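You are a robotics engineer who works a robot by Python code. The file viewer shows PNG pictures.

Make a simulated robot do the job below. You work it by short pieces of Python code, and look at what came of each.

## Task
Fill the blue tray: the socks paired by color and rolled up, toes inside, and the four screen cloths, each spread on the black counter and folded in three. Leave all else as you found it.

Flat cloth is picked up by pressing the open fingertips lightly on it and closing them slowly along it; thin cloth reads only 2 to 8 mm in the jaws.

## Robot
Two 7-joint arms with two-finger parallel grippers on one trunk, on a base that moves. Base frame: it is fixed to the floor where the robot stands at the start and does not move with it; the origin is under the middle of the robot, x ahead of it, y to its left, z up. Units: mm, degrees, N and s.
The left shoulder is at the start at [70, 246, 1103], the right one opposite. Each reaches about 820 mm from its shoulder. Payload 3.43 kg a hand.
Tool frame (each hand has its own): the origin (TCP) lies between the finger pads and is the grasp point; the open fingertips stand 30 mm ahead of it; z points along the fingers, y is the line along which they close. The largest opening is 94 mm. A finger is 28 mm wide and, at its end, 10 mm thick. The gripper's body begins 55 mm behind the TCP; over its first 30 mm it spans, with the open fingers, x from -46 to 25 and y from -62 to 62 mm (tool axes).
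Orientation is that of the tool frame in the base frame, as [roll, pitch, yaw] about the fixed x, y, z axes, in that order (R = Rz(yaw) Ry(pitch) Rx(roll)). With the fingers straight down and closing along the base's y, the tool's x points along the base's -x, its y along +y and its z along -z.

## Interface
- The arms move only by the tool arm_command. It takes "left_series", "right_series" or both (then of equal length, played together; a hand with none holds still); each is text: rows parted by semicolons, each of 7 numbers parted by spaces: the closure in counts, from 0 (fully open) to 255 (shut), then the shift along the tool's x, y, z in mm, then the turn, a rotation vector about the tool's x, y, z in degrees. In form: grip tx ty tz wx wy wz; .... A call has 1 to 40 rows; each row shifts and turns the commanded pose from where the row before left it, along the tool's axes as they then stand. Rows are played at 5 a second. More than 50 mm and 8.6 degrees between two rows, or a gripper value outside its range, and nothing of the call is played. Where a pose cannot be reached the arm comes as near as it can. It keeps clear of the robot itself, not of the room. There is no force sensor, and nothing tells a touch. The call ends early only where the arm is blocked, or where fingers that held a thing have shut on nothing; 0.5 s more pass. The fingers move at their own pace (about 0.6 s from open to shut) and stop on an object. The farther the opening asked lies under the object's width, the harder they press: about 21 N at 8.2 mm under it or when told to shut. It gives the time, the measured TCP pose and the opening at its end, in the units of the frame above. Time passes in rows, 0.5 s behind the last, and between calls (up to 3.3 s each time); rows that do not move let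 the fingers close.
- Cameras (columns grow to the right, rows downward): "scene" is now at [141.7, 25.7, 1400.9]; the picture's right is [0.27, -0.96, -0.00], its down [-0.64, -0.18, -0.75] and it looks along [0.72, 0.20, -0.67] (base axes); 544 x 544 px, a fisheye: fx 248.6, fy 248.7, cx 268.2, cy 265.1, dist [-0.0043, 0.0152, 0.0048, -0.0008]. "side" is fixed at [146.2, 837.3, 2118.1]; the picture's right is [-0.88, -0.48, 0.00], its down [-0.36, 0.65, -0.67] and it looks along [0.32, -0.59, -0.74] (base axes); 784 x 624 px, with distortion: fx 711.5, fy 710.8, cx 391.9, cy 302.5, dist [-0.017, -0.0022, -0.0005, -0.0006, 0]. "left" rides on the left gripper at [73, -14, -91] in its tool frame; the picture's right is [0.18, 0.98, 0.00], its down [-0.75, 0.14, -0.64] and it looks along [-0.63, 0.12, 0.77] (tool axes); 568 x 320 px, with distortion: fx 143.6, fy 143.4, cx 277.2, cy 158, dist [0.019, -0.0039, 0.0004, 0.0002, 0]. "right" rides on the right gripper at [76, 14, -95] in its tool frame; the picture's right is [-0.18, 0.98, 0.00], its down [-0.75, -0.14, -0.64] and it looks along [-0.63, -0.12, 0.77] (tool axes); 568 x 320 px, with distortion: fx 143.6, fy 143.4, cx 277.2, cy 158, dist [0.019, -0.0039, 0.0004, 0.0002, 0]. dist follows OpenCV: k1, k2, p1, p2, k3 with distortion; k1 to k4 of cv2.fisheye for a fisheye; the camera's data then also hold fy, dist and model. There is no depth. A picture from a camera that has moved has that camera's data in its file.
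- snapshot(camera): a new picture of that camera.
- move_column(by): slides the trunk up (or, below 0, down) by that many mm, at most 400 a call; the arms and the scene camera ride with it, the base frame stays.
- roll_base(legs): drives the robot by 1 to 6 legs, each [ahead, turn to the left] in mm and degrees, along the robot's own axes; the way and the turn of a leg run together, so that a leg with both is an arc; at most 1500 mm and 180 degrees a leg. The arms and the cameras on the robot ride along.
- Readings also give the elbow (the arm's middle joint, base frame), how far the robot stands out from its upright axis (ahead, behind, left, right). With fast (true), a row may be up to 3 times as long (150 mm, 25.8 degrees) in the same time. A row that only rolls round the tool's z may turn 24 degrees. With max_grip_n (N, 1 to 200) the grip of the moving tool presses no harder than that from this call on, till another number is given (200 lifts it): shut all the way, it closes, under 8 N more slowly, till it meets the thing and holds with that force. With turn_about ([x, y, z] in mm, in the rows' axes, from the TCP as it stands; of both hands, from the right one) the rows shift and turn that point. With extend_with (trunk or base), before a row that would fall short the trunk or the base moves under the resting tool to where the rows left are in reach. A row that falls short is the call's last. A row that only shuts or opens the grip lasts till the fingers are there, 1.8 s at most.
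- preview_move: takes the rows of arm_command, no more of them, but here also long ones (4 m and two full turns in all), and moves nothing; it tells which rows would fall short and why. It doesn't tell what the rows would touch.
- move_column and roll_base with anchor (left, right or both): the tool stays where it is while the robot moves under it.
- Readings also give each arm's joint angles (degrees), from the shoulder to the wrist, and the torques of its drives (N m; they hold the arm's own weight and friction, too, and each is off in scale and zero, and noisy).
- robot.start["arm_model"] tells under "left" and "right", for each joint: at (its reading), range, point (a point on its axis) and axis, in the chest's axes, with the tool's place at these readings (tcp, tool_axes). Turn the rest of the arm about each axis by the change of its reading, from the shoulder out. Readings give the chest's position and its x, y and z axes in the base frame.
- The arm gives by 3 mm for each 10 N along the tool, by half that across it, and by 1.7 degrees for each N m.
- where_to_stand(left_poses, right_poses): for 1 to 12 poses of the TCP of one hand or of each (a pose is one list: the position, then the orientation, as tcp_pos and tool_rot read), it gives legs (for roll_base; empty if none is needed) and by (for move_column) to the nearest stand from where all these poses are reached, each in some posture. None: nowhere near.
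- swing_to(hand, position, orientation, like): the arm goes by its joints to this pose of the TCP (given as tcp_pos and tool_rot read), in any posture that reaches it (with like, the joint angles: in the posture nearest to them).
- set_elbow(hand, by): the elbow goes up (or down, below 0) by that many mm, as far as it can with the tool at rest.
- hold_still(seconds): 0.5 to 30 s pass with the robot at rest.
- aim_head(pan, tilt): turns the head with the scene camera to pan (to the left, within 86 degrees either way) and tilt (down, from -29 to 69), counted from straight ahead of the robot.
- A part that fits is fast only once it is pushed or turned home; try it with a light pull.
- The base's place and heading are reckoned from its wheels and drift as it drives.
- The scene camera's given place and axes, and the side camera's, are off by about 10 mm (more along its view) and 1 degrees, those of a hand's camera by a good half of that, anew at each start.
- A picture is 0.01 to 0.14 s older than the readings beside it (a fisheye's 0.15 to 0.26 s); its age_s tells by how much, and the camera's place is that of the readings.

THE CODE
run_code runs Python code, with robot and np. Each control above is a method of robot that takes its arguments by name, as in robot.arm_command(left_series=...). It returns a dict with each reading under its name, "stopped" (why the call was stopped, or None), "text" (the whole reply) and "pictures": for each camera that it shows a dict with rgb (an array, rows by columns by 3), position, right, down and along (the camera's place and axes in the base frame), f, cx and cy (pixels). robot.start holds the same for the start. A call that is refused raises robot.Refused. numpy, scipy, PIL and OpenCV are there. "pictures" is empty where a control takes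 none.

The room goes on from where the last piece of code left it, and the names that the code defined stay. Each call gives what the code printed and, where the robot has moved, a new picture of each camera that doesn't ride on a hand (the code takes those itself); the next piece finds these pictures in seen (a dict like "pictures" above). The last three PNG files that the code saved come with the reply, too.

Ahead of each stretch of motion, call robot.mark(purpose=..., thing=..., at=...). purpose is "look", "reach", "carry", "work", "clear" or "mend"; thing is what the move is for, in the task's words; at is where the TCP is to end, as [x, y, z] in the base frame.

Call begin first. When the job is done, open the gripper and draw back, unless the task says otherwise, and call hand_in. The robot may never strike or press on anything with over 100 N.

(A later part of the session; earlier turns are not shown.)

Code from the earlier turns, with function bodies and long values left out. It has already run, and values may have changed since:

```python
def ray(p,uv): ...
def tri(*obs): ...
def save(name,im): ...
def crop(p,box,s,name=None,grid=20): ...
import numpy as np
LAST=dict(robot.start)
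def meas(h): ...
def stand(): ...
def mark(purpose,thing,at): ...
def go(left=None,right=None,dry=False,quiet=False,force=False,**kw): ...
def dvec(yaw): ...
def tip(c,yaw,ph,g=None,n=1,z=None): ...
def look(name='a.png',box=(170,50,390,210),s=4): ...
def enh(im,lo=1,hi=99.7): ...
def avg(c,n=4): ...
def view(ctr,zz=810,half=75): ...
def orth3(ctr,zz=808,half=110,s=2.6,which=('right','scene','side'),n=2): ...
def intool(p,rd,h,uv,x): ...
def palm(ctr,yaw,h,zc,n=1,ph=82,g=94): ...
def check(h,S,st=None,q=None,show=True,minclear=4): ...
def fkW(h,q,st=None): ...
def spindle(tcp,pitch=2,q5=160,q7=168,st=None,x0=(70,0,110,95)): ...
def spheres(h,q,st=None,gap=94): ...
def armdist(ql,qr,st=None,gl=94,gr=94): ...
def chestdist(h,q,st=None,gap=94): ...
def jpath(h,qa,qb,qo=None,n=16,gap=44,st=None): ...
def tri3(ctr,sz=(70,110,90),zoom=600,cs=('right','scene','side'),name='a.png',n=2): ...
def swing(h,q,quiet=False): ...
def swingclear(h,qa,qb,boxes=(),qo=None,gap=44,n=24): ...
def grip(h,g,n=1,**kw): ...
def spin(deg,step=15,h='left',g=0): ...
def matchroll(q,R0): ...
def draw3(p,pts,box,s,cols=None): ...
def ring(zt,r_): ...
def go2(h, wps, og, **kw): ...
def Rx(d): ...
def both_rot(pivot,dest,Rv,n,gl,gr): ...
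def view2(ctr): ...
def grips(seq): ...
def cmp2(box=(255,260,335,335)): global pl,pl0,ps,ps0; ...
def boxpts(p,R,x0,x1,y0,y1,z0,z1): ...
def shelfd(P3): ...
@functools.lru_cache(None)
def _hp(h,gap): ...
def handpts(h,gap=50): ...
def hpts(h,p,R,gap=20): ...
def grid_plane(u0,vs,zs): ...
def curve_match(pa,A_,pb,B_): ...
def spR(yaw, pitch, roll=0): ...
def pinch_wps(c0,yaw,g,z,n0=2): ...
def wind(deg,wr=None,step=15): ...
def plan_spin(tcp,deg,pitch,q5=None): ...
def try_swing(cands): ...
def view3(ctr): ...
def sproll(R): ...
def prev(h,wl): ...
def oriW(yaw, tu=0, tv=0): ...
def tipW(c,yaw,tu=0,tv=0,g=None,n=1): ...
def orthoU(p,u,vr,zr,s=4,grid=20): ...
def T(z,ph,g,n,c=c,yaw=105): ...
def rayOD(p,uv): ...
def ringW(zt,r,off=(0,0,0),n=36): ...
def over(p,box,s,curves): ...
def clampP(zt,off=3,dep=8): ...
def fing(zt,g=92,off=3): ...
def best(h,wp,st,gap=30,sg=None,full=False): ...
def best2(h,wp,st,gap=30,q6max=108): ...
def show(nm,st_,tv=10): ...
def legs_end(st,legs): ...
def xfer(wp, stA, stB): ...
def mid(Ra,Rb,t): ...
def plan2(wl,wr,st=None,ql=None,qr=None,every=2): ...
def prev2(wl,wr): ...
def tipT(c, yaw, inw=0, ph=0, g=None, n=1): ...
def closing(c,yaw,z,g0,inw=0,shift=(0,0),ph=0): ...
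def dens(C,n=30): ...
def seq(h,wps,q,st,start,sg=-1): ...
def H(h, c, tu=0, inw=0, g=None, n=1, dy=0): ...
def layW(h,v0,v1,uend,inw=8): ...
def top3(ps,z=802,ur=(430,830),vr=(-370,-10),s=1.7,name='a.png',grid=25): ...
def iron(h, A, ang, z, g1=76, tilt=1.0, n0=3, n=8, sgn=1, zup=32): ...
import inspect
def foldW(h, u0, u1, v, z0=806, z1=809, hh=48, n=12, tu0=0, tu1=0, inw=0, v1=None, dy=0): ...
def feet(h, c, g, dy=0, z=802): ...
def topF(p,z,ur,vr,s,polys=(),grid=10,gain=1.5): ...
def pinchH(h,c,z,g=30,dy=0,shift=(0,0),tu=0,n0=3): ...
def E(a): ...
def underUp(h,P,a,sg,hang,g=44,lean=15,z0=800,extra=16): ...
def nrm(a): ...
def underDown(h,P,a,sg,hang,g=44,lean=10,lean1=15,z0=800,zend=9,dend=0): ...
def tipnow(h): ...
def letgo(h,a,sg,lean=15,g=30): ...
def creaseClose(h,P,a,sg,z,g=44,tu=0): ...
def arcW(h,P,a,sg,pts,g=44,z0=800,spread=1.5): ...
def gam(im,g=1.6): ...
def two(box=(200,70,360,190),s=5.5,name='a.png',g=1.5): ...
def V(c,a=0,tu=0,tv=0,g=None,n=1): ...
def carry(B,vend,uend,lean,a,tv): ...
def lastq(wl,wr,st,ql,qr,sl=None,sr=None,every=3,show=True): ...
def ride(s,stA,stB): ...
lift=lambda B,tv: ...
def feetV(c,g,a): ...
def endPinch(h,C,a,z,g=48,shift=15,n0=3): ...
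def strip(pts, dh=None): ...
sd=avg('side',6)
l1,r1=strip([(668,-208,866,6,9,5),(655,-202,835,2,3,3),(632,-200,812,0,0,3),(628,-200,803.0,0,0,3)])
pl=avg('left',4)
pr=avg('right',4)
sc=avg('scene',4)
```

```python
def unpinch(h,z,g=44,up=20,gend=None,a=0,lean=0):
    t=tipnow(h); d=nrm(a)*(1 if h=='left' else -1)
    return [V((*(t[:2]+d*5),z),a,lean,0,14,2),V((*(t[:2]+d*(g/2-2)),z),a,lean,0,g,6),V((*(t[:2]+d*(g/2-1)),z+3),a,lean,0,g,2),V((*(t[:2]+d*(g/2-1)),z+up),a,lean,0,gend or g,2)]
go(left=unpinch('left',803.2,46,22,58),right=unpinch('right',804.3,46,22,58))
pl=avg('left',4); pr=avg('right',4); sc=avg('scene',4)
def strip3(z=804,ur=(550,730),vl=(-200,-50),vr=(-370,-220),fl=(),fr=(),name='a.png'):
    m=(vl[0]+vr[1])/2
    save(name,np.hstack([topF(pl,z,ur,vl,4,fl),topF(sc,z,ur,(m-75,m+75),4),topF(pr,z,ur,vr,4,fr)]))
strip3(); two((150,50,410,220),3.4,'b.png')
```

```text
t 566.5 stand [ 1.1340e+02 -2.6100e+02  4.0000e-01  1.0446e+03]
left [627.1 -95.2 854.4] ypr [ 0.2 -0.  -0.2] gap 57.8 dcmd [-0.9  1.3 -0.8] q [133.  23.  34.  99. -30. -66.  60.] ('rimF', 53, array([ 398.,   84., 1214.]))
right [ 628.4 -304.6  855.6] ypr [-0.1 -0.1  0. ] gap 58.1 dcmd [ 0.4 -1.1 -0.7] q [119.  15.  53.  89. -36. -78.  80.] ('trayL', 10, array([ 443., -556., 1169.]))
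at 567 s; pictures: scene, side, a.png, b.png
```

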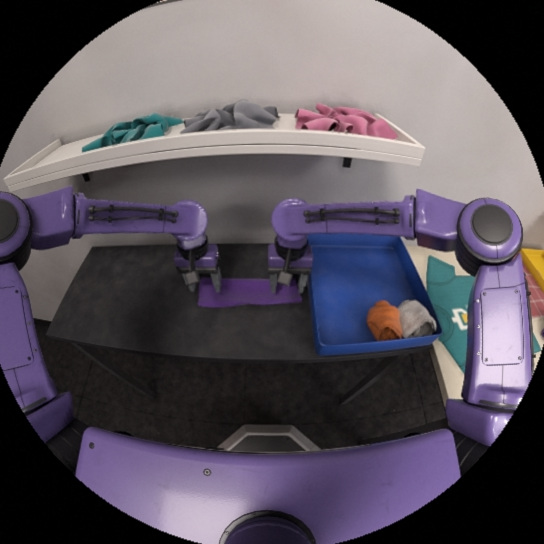

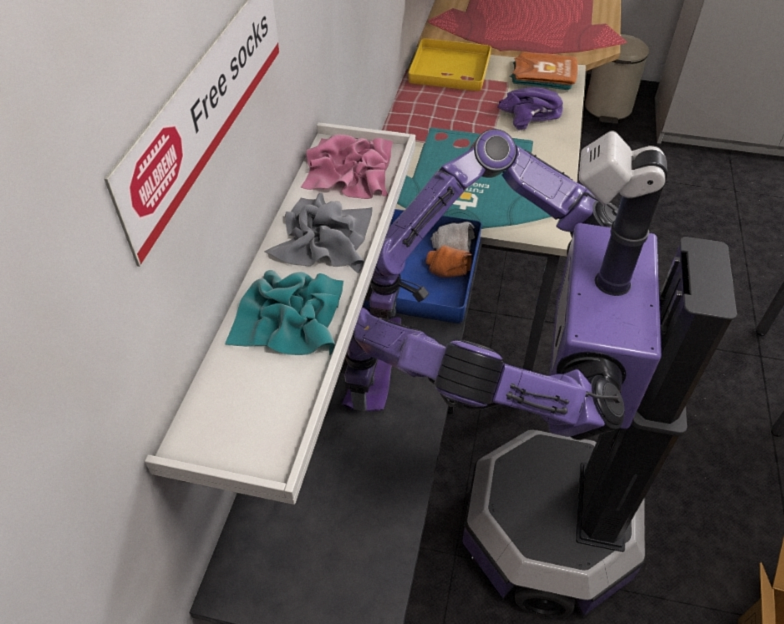

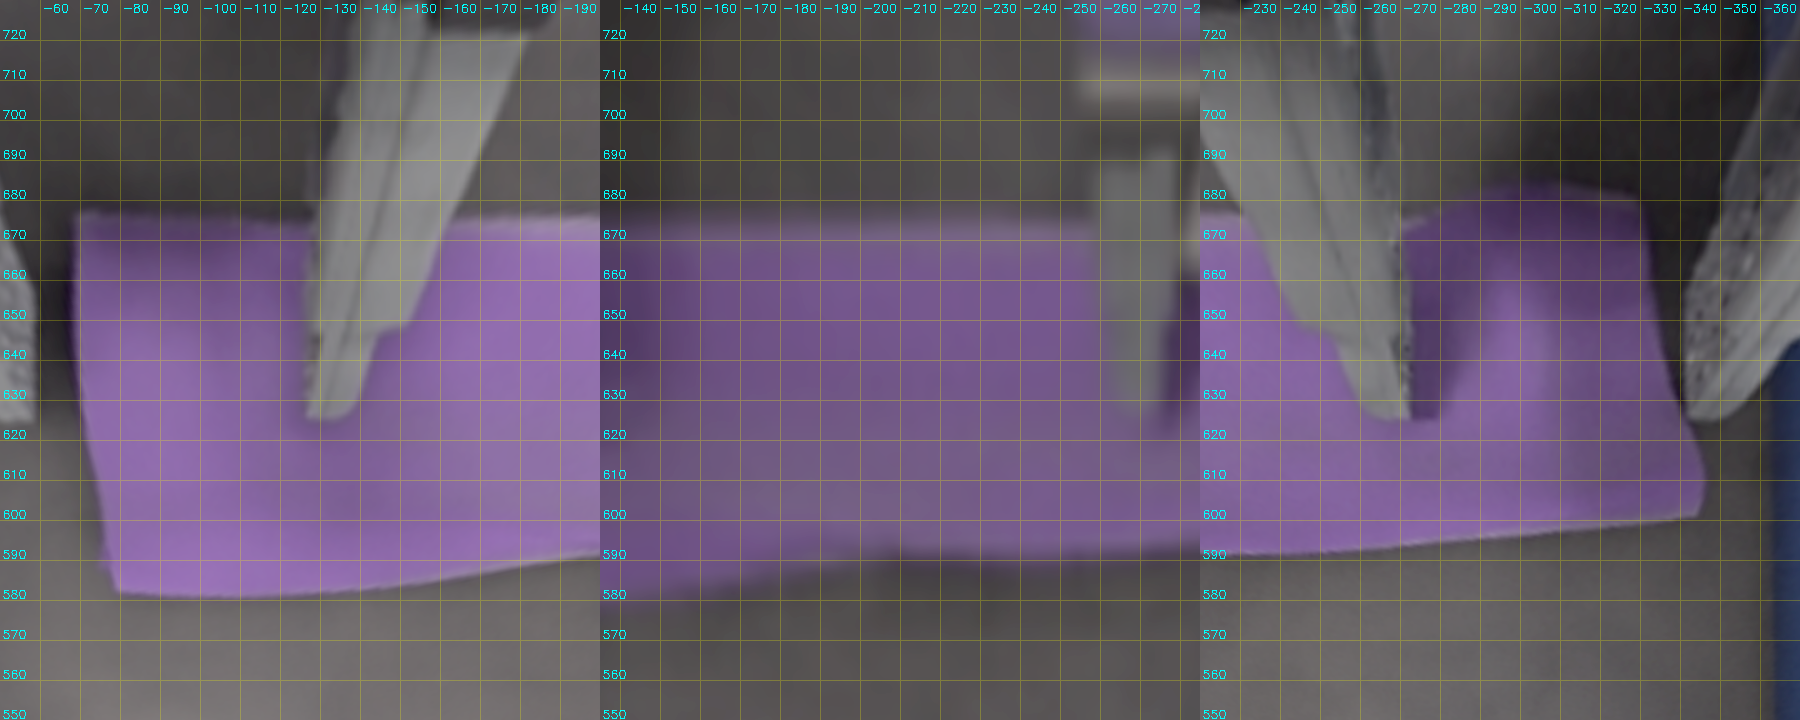

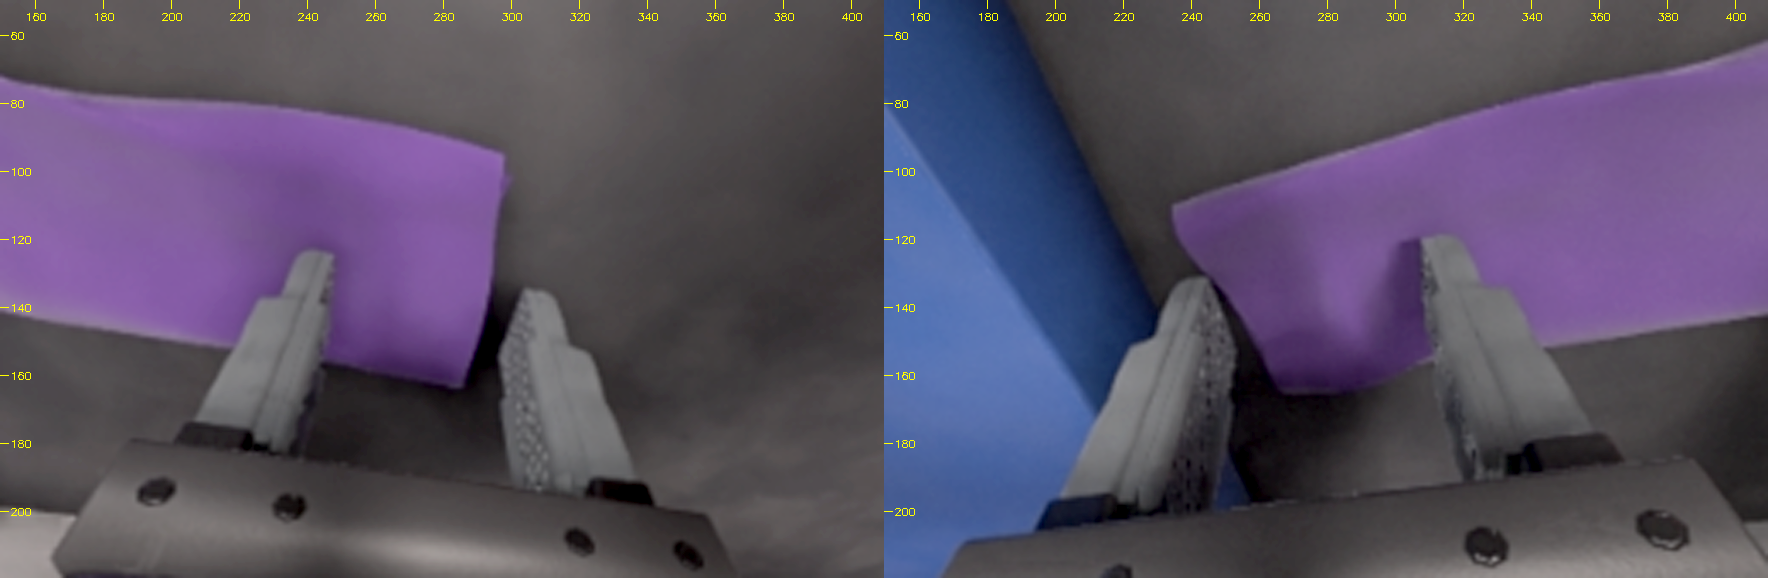

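```python
def endPinch(h,C,a,z,g=54,shift=22,n0=2):
    C=np.array(C,float); d=nrm(a)*(-1 if h=='left' else 1)*shift
    return [V((*C,z+8),a,0,0,g,n0),V((*C,z),a,0,0,g,3),V((*C,z),a,0,0,g,1),V((*(C+d*(g-18)/(g-6)),z),a,0,0,18,9),V((*(C+d),z),a,0,0,0,1),V((*(C+d),z+.3),a,0,0,0,3)]
CLp=np.array([630,-106.]); CRp=np.array([636,-302.])
wl=endPinch('left',CLp,1.5,800.6); wr=endPinch('right',CRp,1.5,800.8)
prev2(wl,wr)
go(left=wl,right=wr)
pl=avg('left',4); pr=avg('right',4); sc=avg('scene',4)
two((170,50,390,200),4,'a.png')
save('b.png',enh(crop(sc,(170,220,330,330),8),.5,99.5))
```

```text
19 every row is in reach
t 570.7 stand [ 1.1240e+02 -2.6120e+02  4.0000e-01  1.0441e+03]
left [ 629.4 -126.5  832.6] ypr [ 1.7 -0.1  0.3] gap 11.9 dcmd [-1.2  1.5  1.7] q [129.  17.  35.  96. -30. -64.  64.] ('rimF', 62, array([ 414.,   56., 1203.]))
right [ 635.3 -281.3  833.6] ypr [ 1.4  0.3 -0.1] gap 10.8 dcmd [-0.1 -1.3  2.5] q [115.  10.  54.  84. -38. -76.  79.] ('trayL', 34, array([ 453., -533., 1152.]))
at 571 s; pictures: scene, side, a.png, b.png
```

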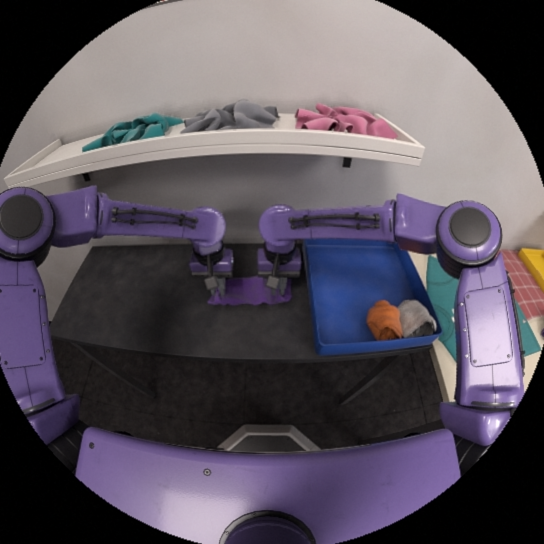

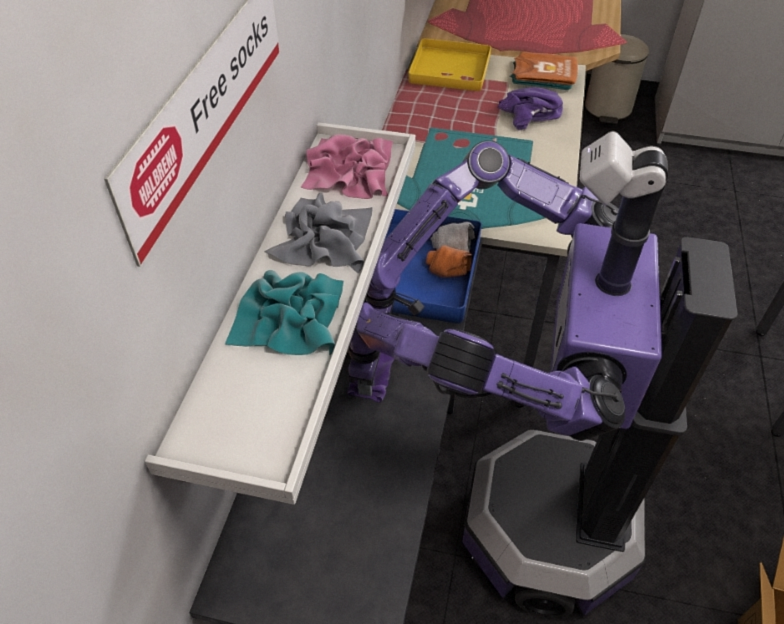

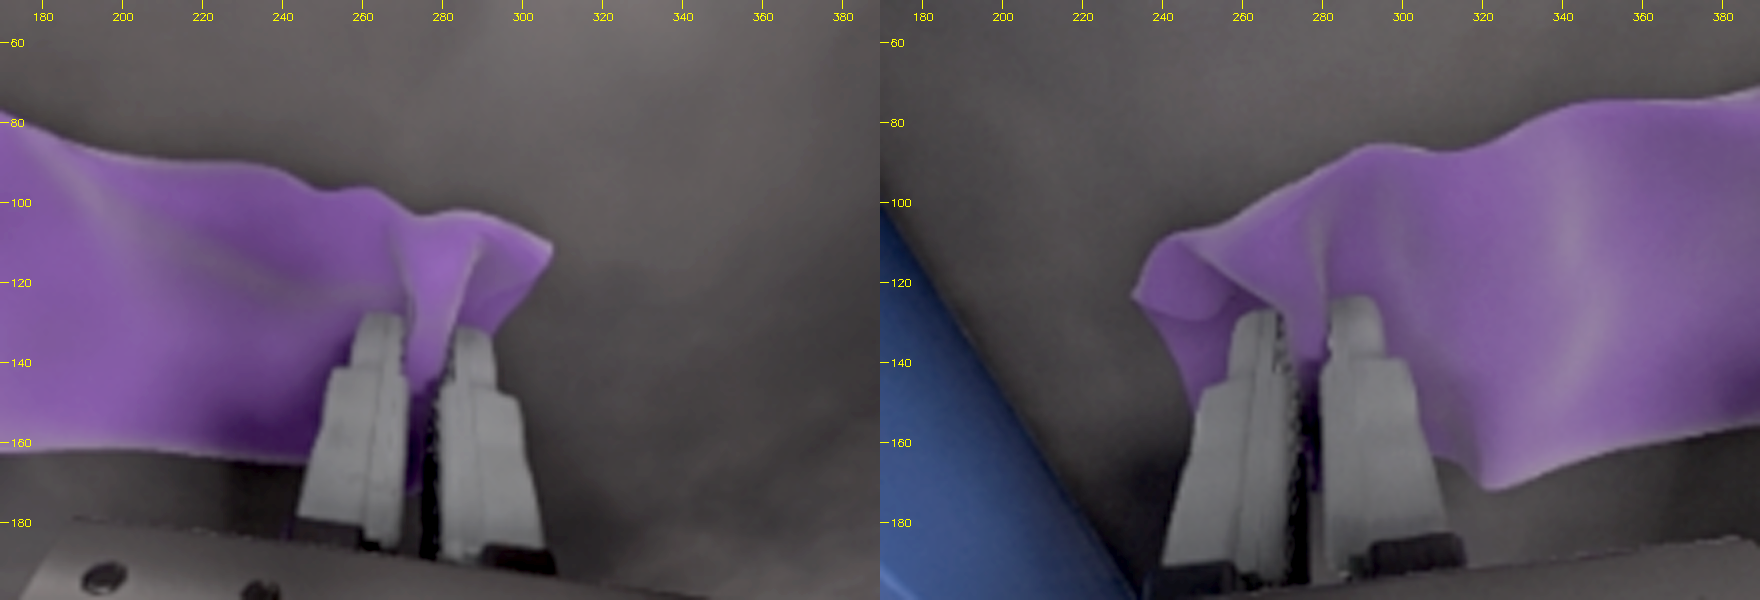

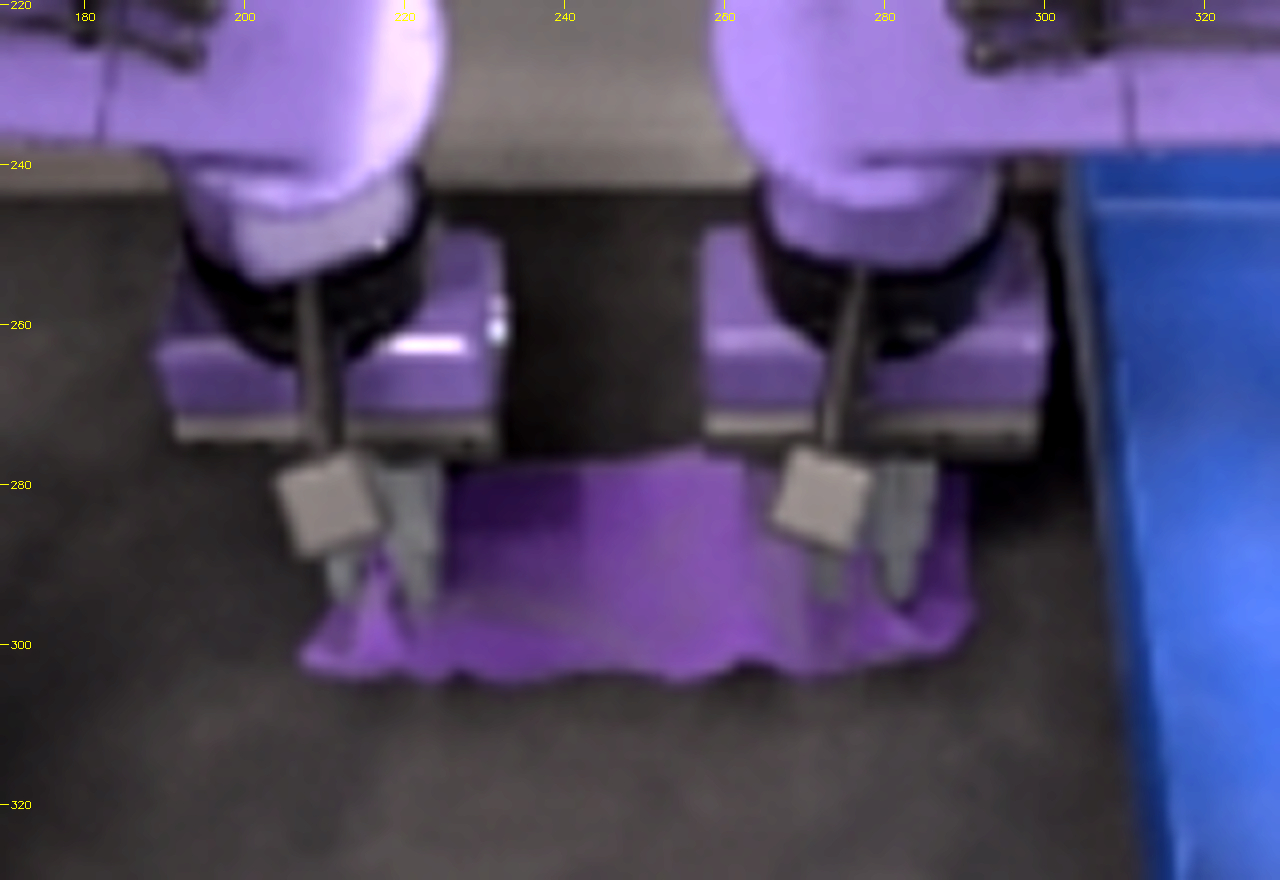

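```python
DH=77.5
l1,r1=strip([(633,-204,803,1.5,0,3,0,76),(633,-204,810,1.5,0,3,0,77),(632,-204,836,2,2,4,0,78.5)])
mark('carry','folded purple screen cloth',(746,-518,841))
go(left=l1,right=r1)
pl=avg('left',4); pr=avg('right',4); sc=avg('scene',4); sd=avg('side',4)
save('a.png',np.vstack([gam(enh(crop(pl,(0,30,340,190),4.5),.5,99),1.3),gam(enh(crop(pr,(220,30,560,190),4.5),.5,99),1.3)]))
save('b.png',np.hstack([gam(enh(crop(sc,(190,245,320,325),9),.5,99.5),1.2),gam(enh(crop(sd,(335,340,405,420),9),.5,99.5),1.4)]))
```

```text
t 573.5 stand [ 1.1350e+02 -2.6100e+02  4.0000e-01  1.0448e+03]
left [ 628.  -124.6  865.5] ypr [2.3 1.4 0.1] gap 11.6 dcmd [-0.2  1.  -0.5] q [134.  19.  36.  98. -29. -66.  66.] ('rimF', 47, array([ 400.,   65., 1221.]))
right [ 634.7 -283.2  865.5] ypr [1.5 1.8 0.2] gap 10.0 dcmd [ 1.1 -0.7 -0.5] q [119.  12.  55.  86. -37. -78.  80.] ('rimF', 49, array([ 445., -541., 1170.]))
at 574 s; pictures: scene, side, a.png, b.png
```

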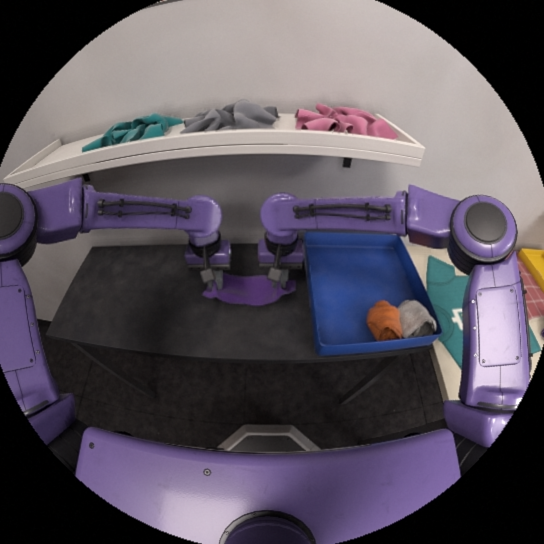

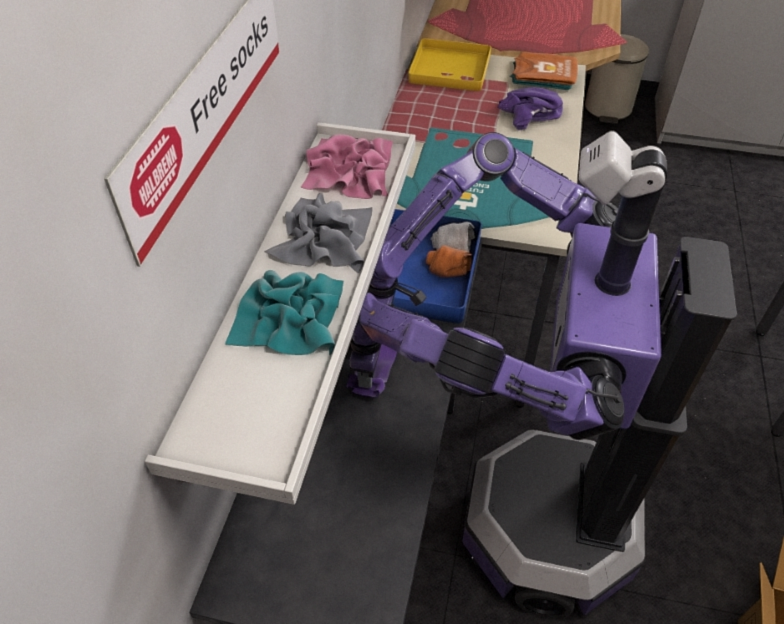

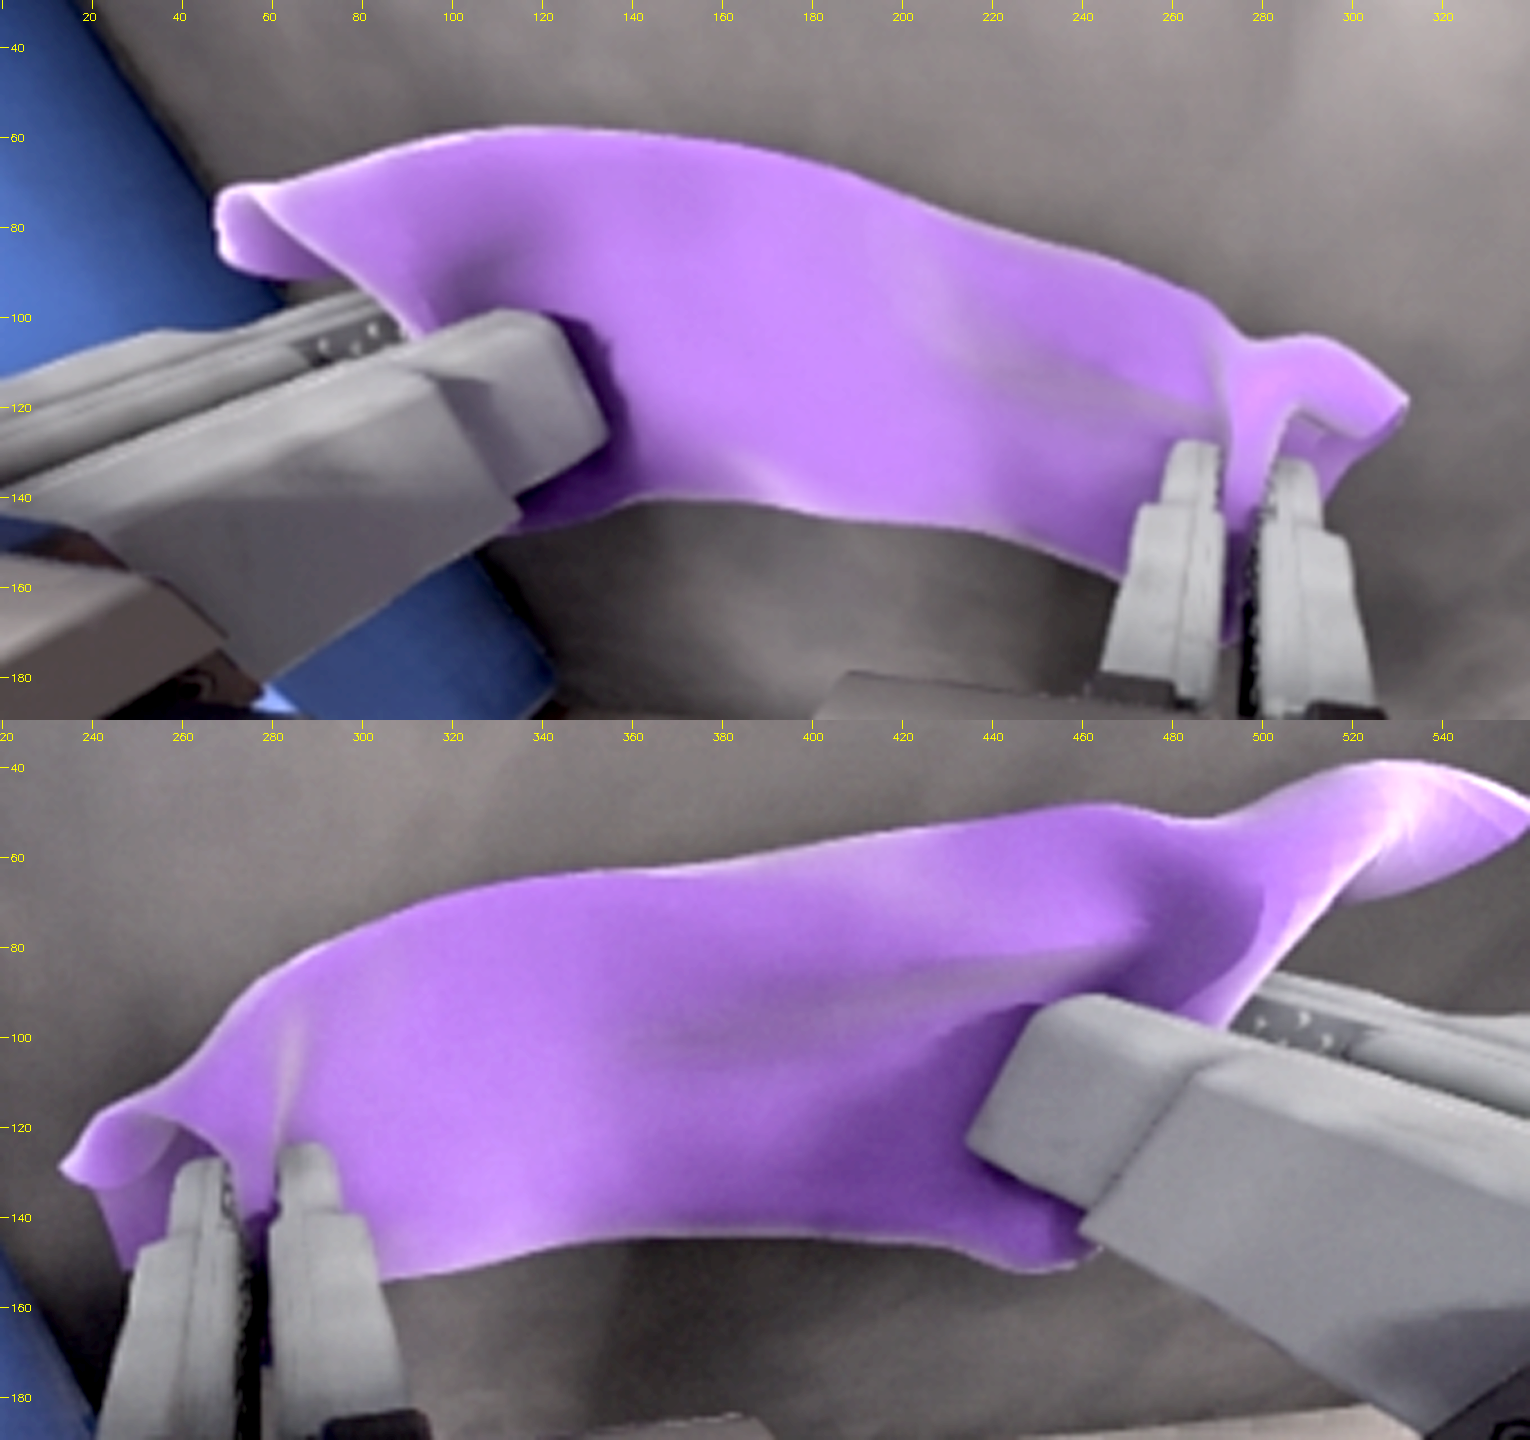

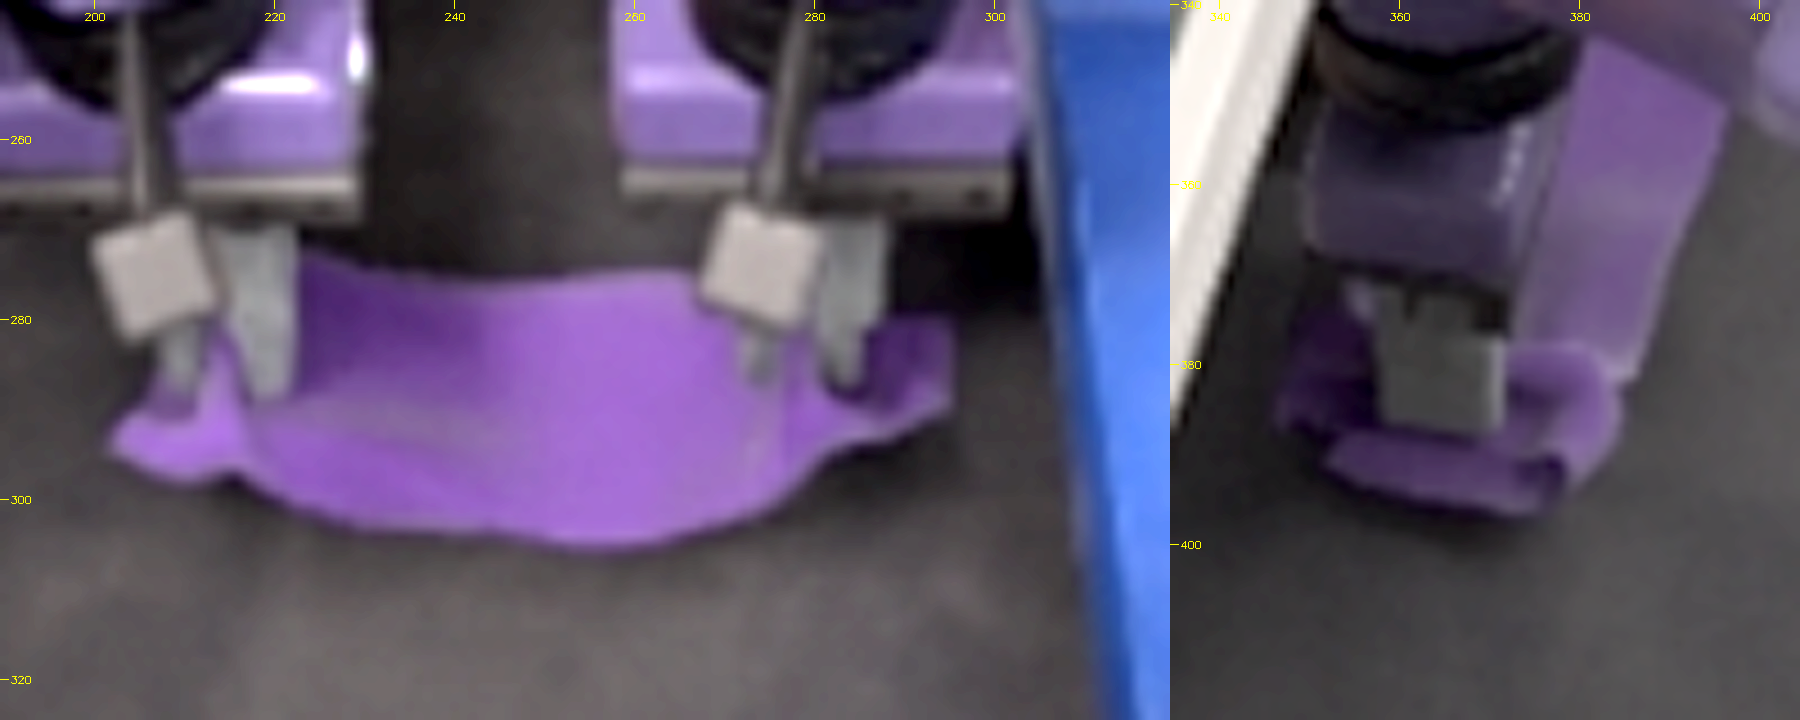

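```python
DH=82
l1,r1=strip([(622,-214,872,8,11,3,0,81),(610,-232,900,13,18,4)])
go(left=l1,right=r1)
print(gaps:= (LAST.get('left_gripper_mm'),) if False else '')
if min(meas('left')[2] if len(meas('left'))>2 else 9, 9)>0:
    pl=avg('left',3); pr=avg('right',3); sc=avg('scene',3); sd=avg('side',3)
    save('a.png',np.vstack([gam(enh(crop(pl,(0,30,340,190),4.5),.5,99),1.3),gam(enh(crop(pr,(220,30,560,190),4.5),.5,99),1.3)]))
    save('b.png',np.hstack([gam(enh(crop(sc,(195,245,325,325),9),.5,99.5),1.2),gam(enh(crop(sd,(345,310,415,390),9),.5,99.5),1.4)]))
```

```text
t 576.3 stand [ 1.1350e+02 -2.6120e+02  4.0000e-01  1.0443e+03]
left [ 582.2 -153.9  928. ] ypr [13.1 17.7 -0.2] gap 11.6 dcmd [-0.3  0.3 -0.5] q [155.  12.  34. 116. -37. -52.  88.] ('rimF', 52, array([ 325.,   28., 1294.]))
right [ 619.9 -315.   928. ] ypr [12.7 17.9  0. ] gap 9.7 dcmd [ 0.4 -1.  -0.5] q [131.  25.  56. 106. -54. -69.  78.] ('rimF', 27, array([ 402., -604., 1212.]))
at 576 s; pictures: scene, side, a.png, b.png
```

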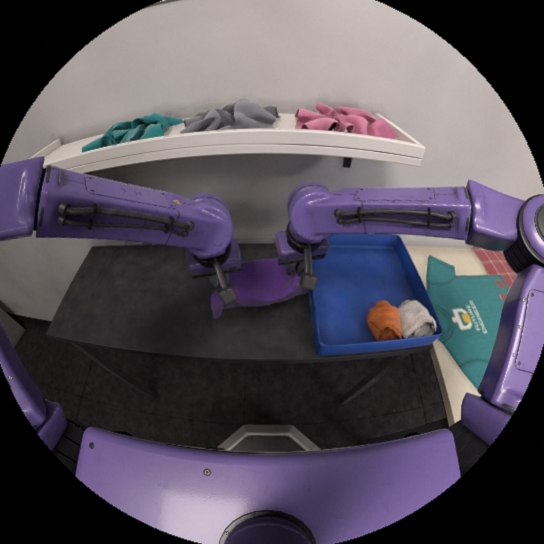

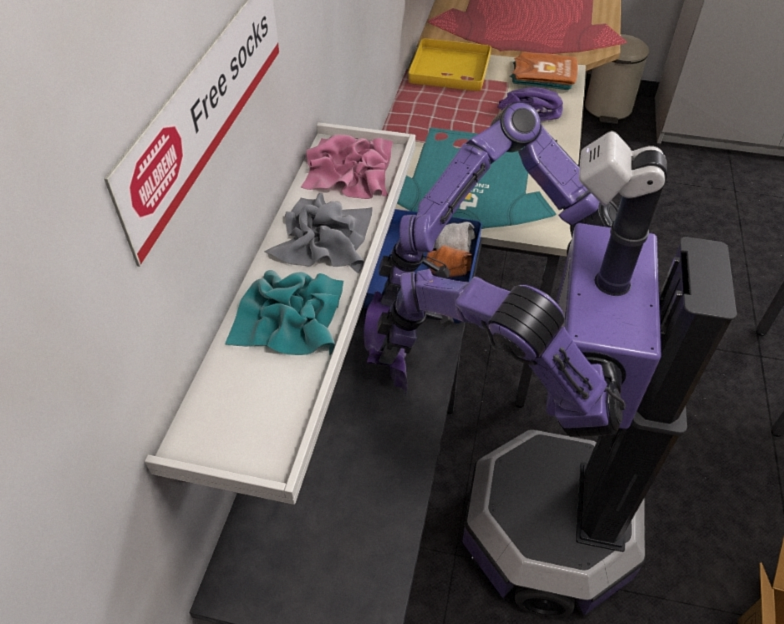

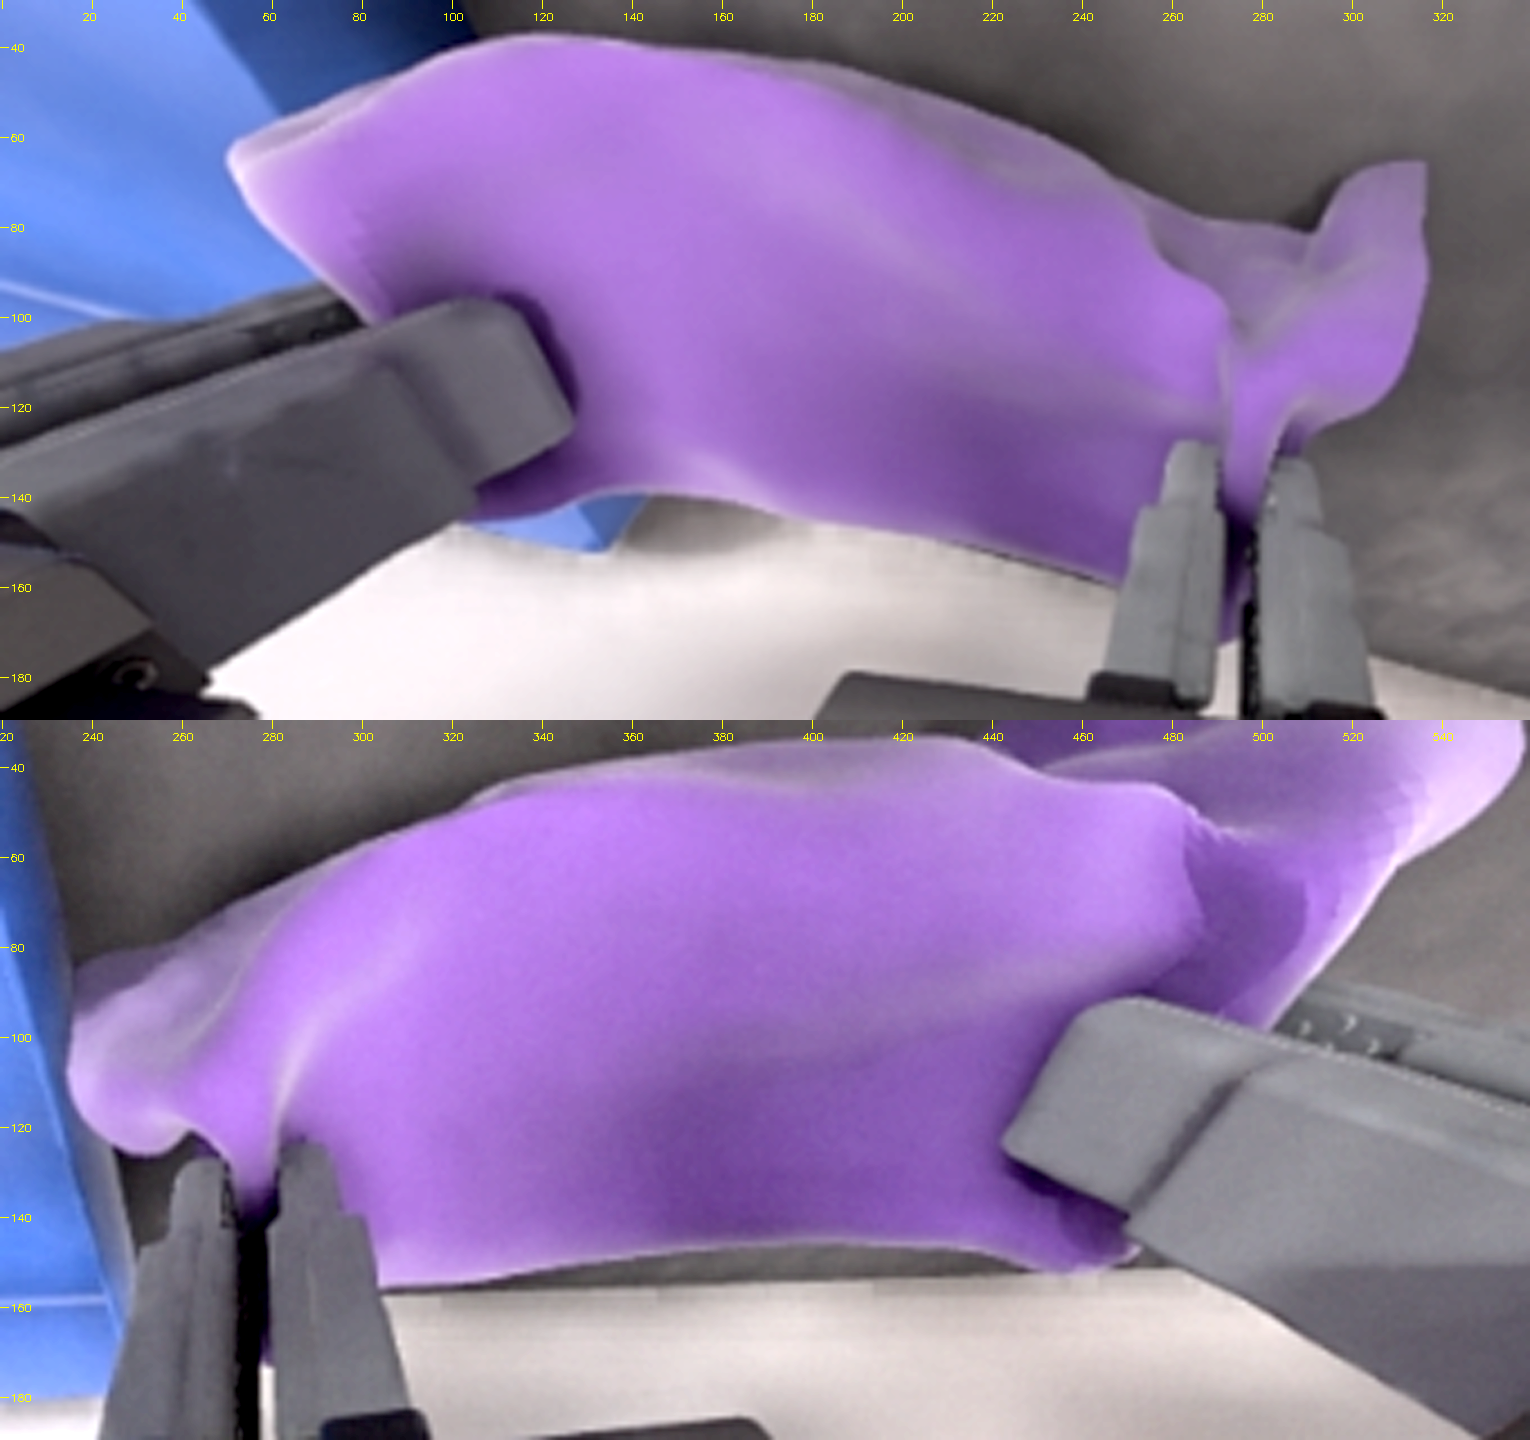

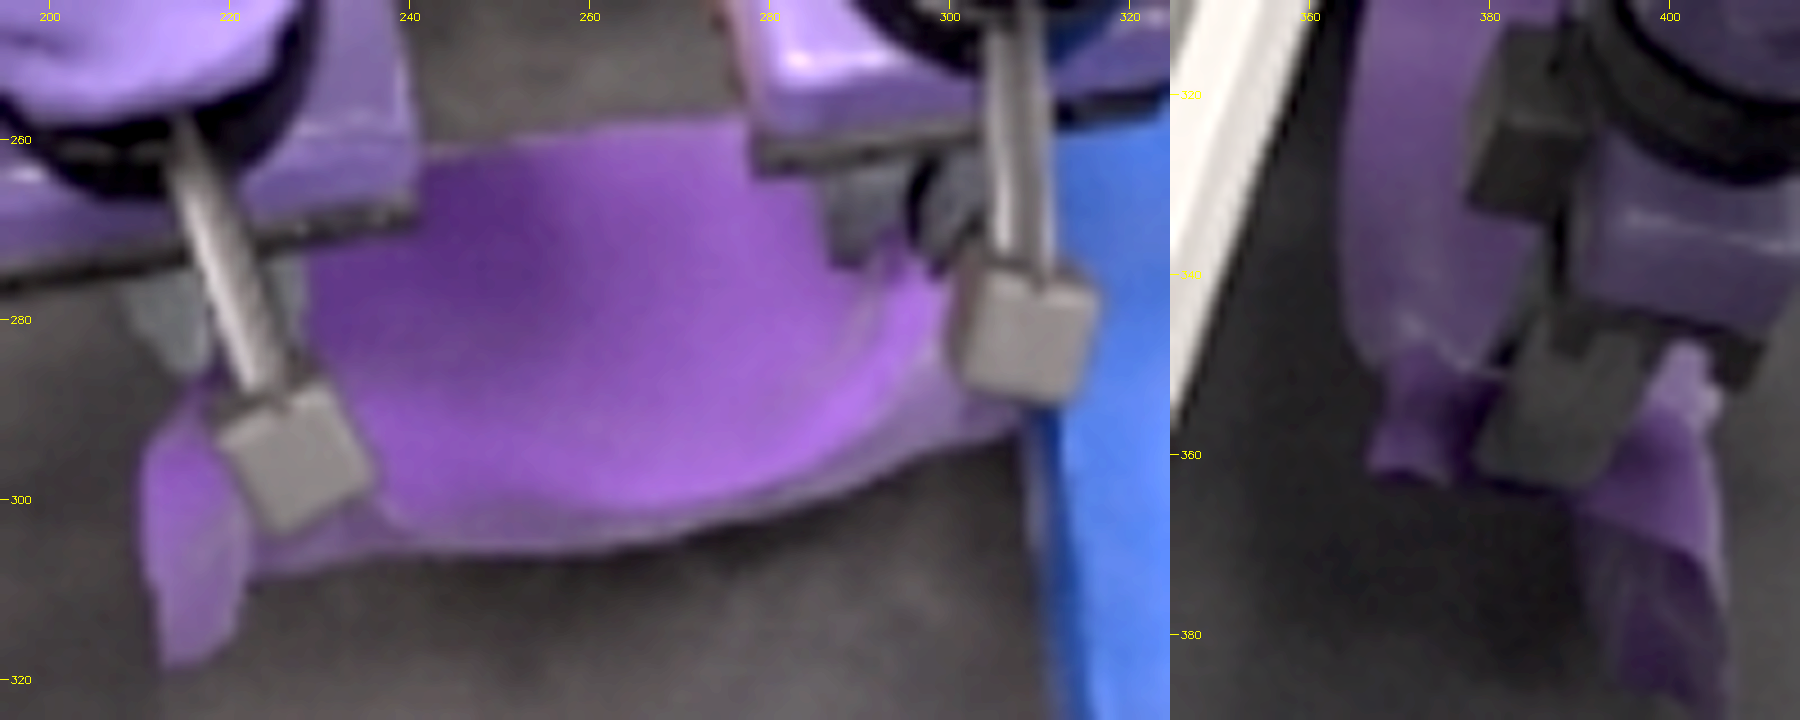

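```python
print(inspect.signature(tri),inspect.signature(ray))
pl=avg('left',5); pr=avg('right',5); sc=avg('scene',5); sd=avg('side',5)
save('a.png',np.hstack([gam(enh(crop(sc,(195,245,325,345),9),.5,99.5),1.2),gam(enh(crop(sd,(355,320,425,420),9),.5,99.5),1.4)]))
for px in((212.7,318.5),(240,305),(260,305),(290,297),(308,292)):
    print(px,[np.round(ray(sc,px,z),0) for z in(800,820,840)])
for px in((316,65),(240,63),(180,43),(115,37)):
    print('L',px,[np.round(ray(pl,px,z),0) for z in(800,820,840)])
```

```text
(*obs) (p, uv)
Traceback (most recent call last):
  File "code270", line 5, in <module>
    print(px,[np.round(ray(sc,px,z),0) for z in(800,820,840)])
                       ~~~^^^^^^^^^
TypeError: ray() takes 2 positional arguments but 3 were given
at 576 s; pictures: a.png
```

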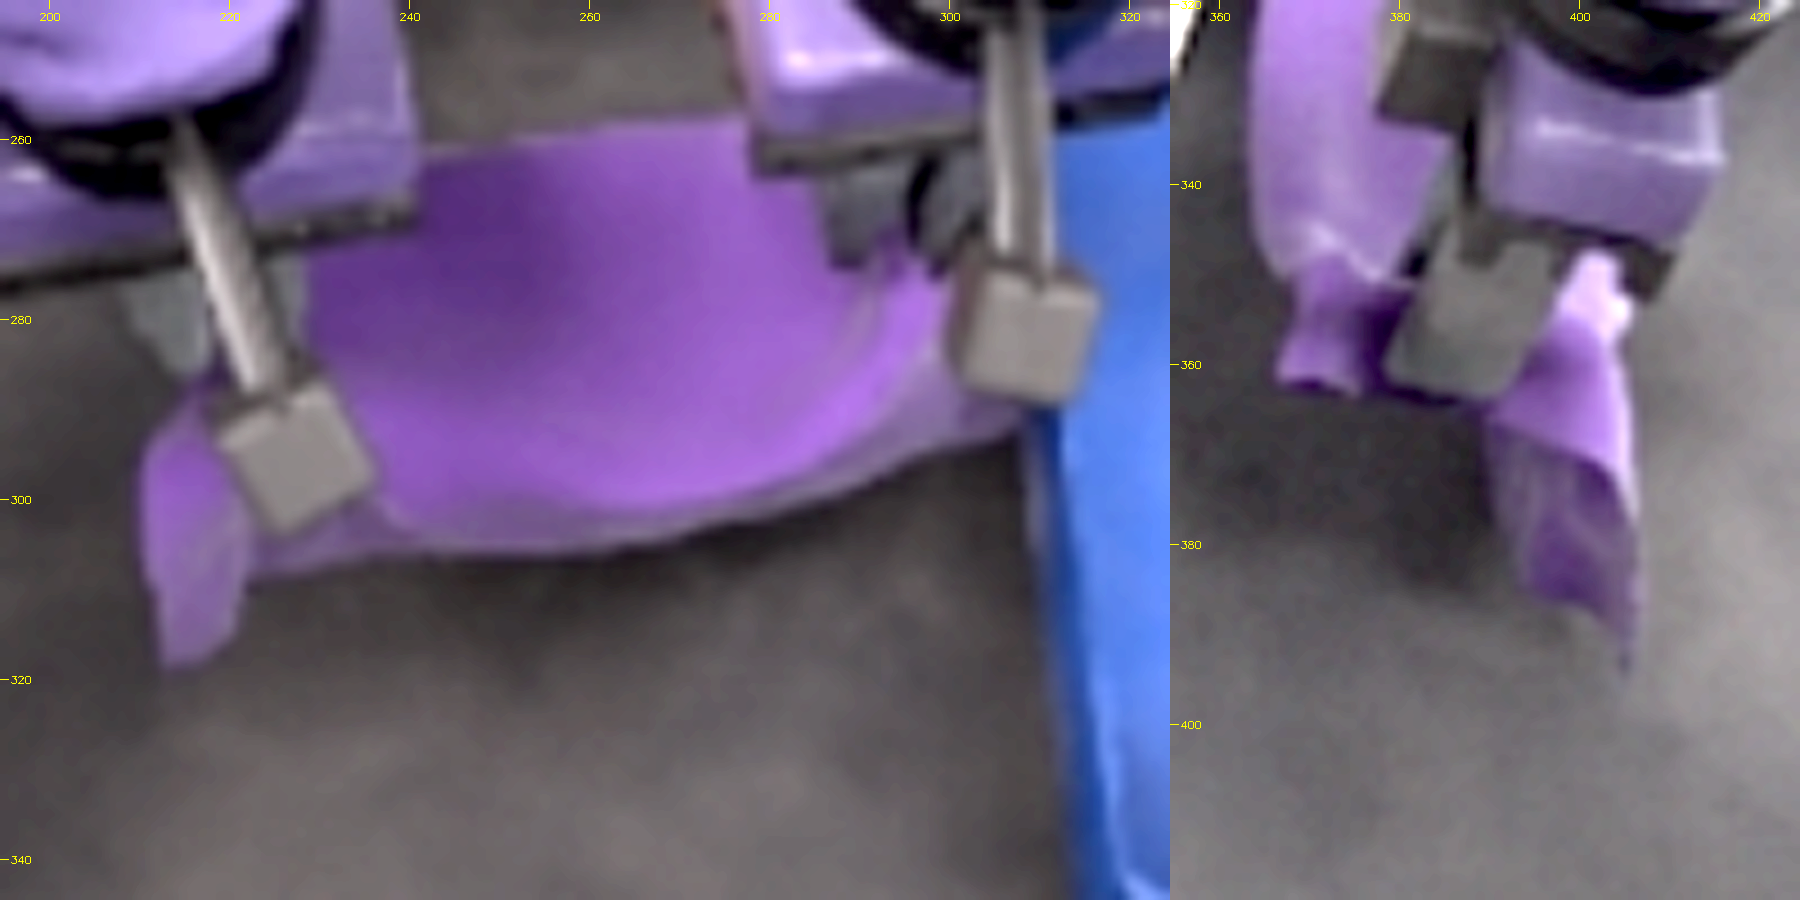

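```python
def onz(p,uv,z):
    o,d=rayOD(p,uv); return o+d*(z-o[2])/d[2]
print(tri((sc,(212.7,318.5)),(pl,(316,65))))
print(tri((sc,(212.7,318.5)),(pl,(316,65)),(sd,(405,394))))
for px in((212.7,318.5),(222,309),(240,306),(260,305.5),(290,297),(308,292)):
    print(px,[np.round(onz(sc,px,z),0) for z in(800,820,840)])
for px in((316,65),(290,81),(240,63),(180,43),(115,37)):
    print('L',px,[np.round(onz(pl,px,z),0) for z in(800,820,840)])
```

```text
(array([ 541.1, -125.3,  810.5]), [0.6, 0.6])
(array([ 544.7, -123.7,  804.8]), [0.5, 1.8, 1.8])
(212.7, 318.5) [array([ 547., -122.,  800.]), array([ 536., -127.,  820.]), array([ 525., -133.,  840.])]
(222, 309) [array([ 576., -142.,  800.]), array([ 564., -147.,  820.]), array([ 551., -151.,  840.])]
(240, 306) [array([ 587., -187.,  800.]), array([ 574., -190.,  820.]), array([ 561., -193.,  840.])]
(260, 305.5) [array([ 589., -237.,  800.]), array([ 576., -238.,  820.]), array([ 563., -239.,  840.])]
(290, 297) [array([ 616., -313.,  800.]), array([ 602., -312.,  820.]), array([ 588., -310.,  840.])]
(308, 292) [array([ 632., -362.,  800.]), array([ 618., -358.,  820.]), array([ 603., -354.,  840.])]
L (316, 65) [array([ 544., -122.,  800.]), array([ 538., -129.,  820.]), array([ 531., -136.,  840.])]
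L (290, 81) [array([ 577., -142.,  800.]), array([ 566., -147.,  820.]), array([ 556., -152.,  840.])]
L (240, 63) [array([ 584., -211.,  800.]), array([ 574., -209.,  820.]), array([ 563., -207.,  840.])]
L (180, 43) [array([ 595., -280.,  800.]), array([ 583., -271.,  820.]), array([ 571., -262.,  840.])]
L (115, 37) [array([ 622., -351.,  800.]), array([ 608., -335.,  820.]), array([ 593., -319.,  840.])]
at 576 s; pictures: none, as the robot has not moved
```

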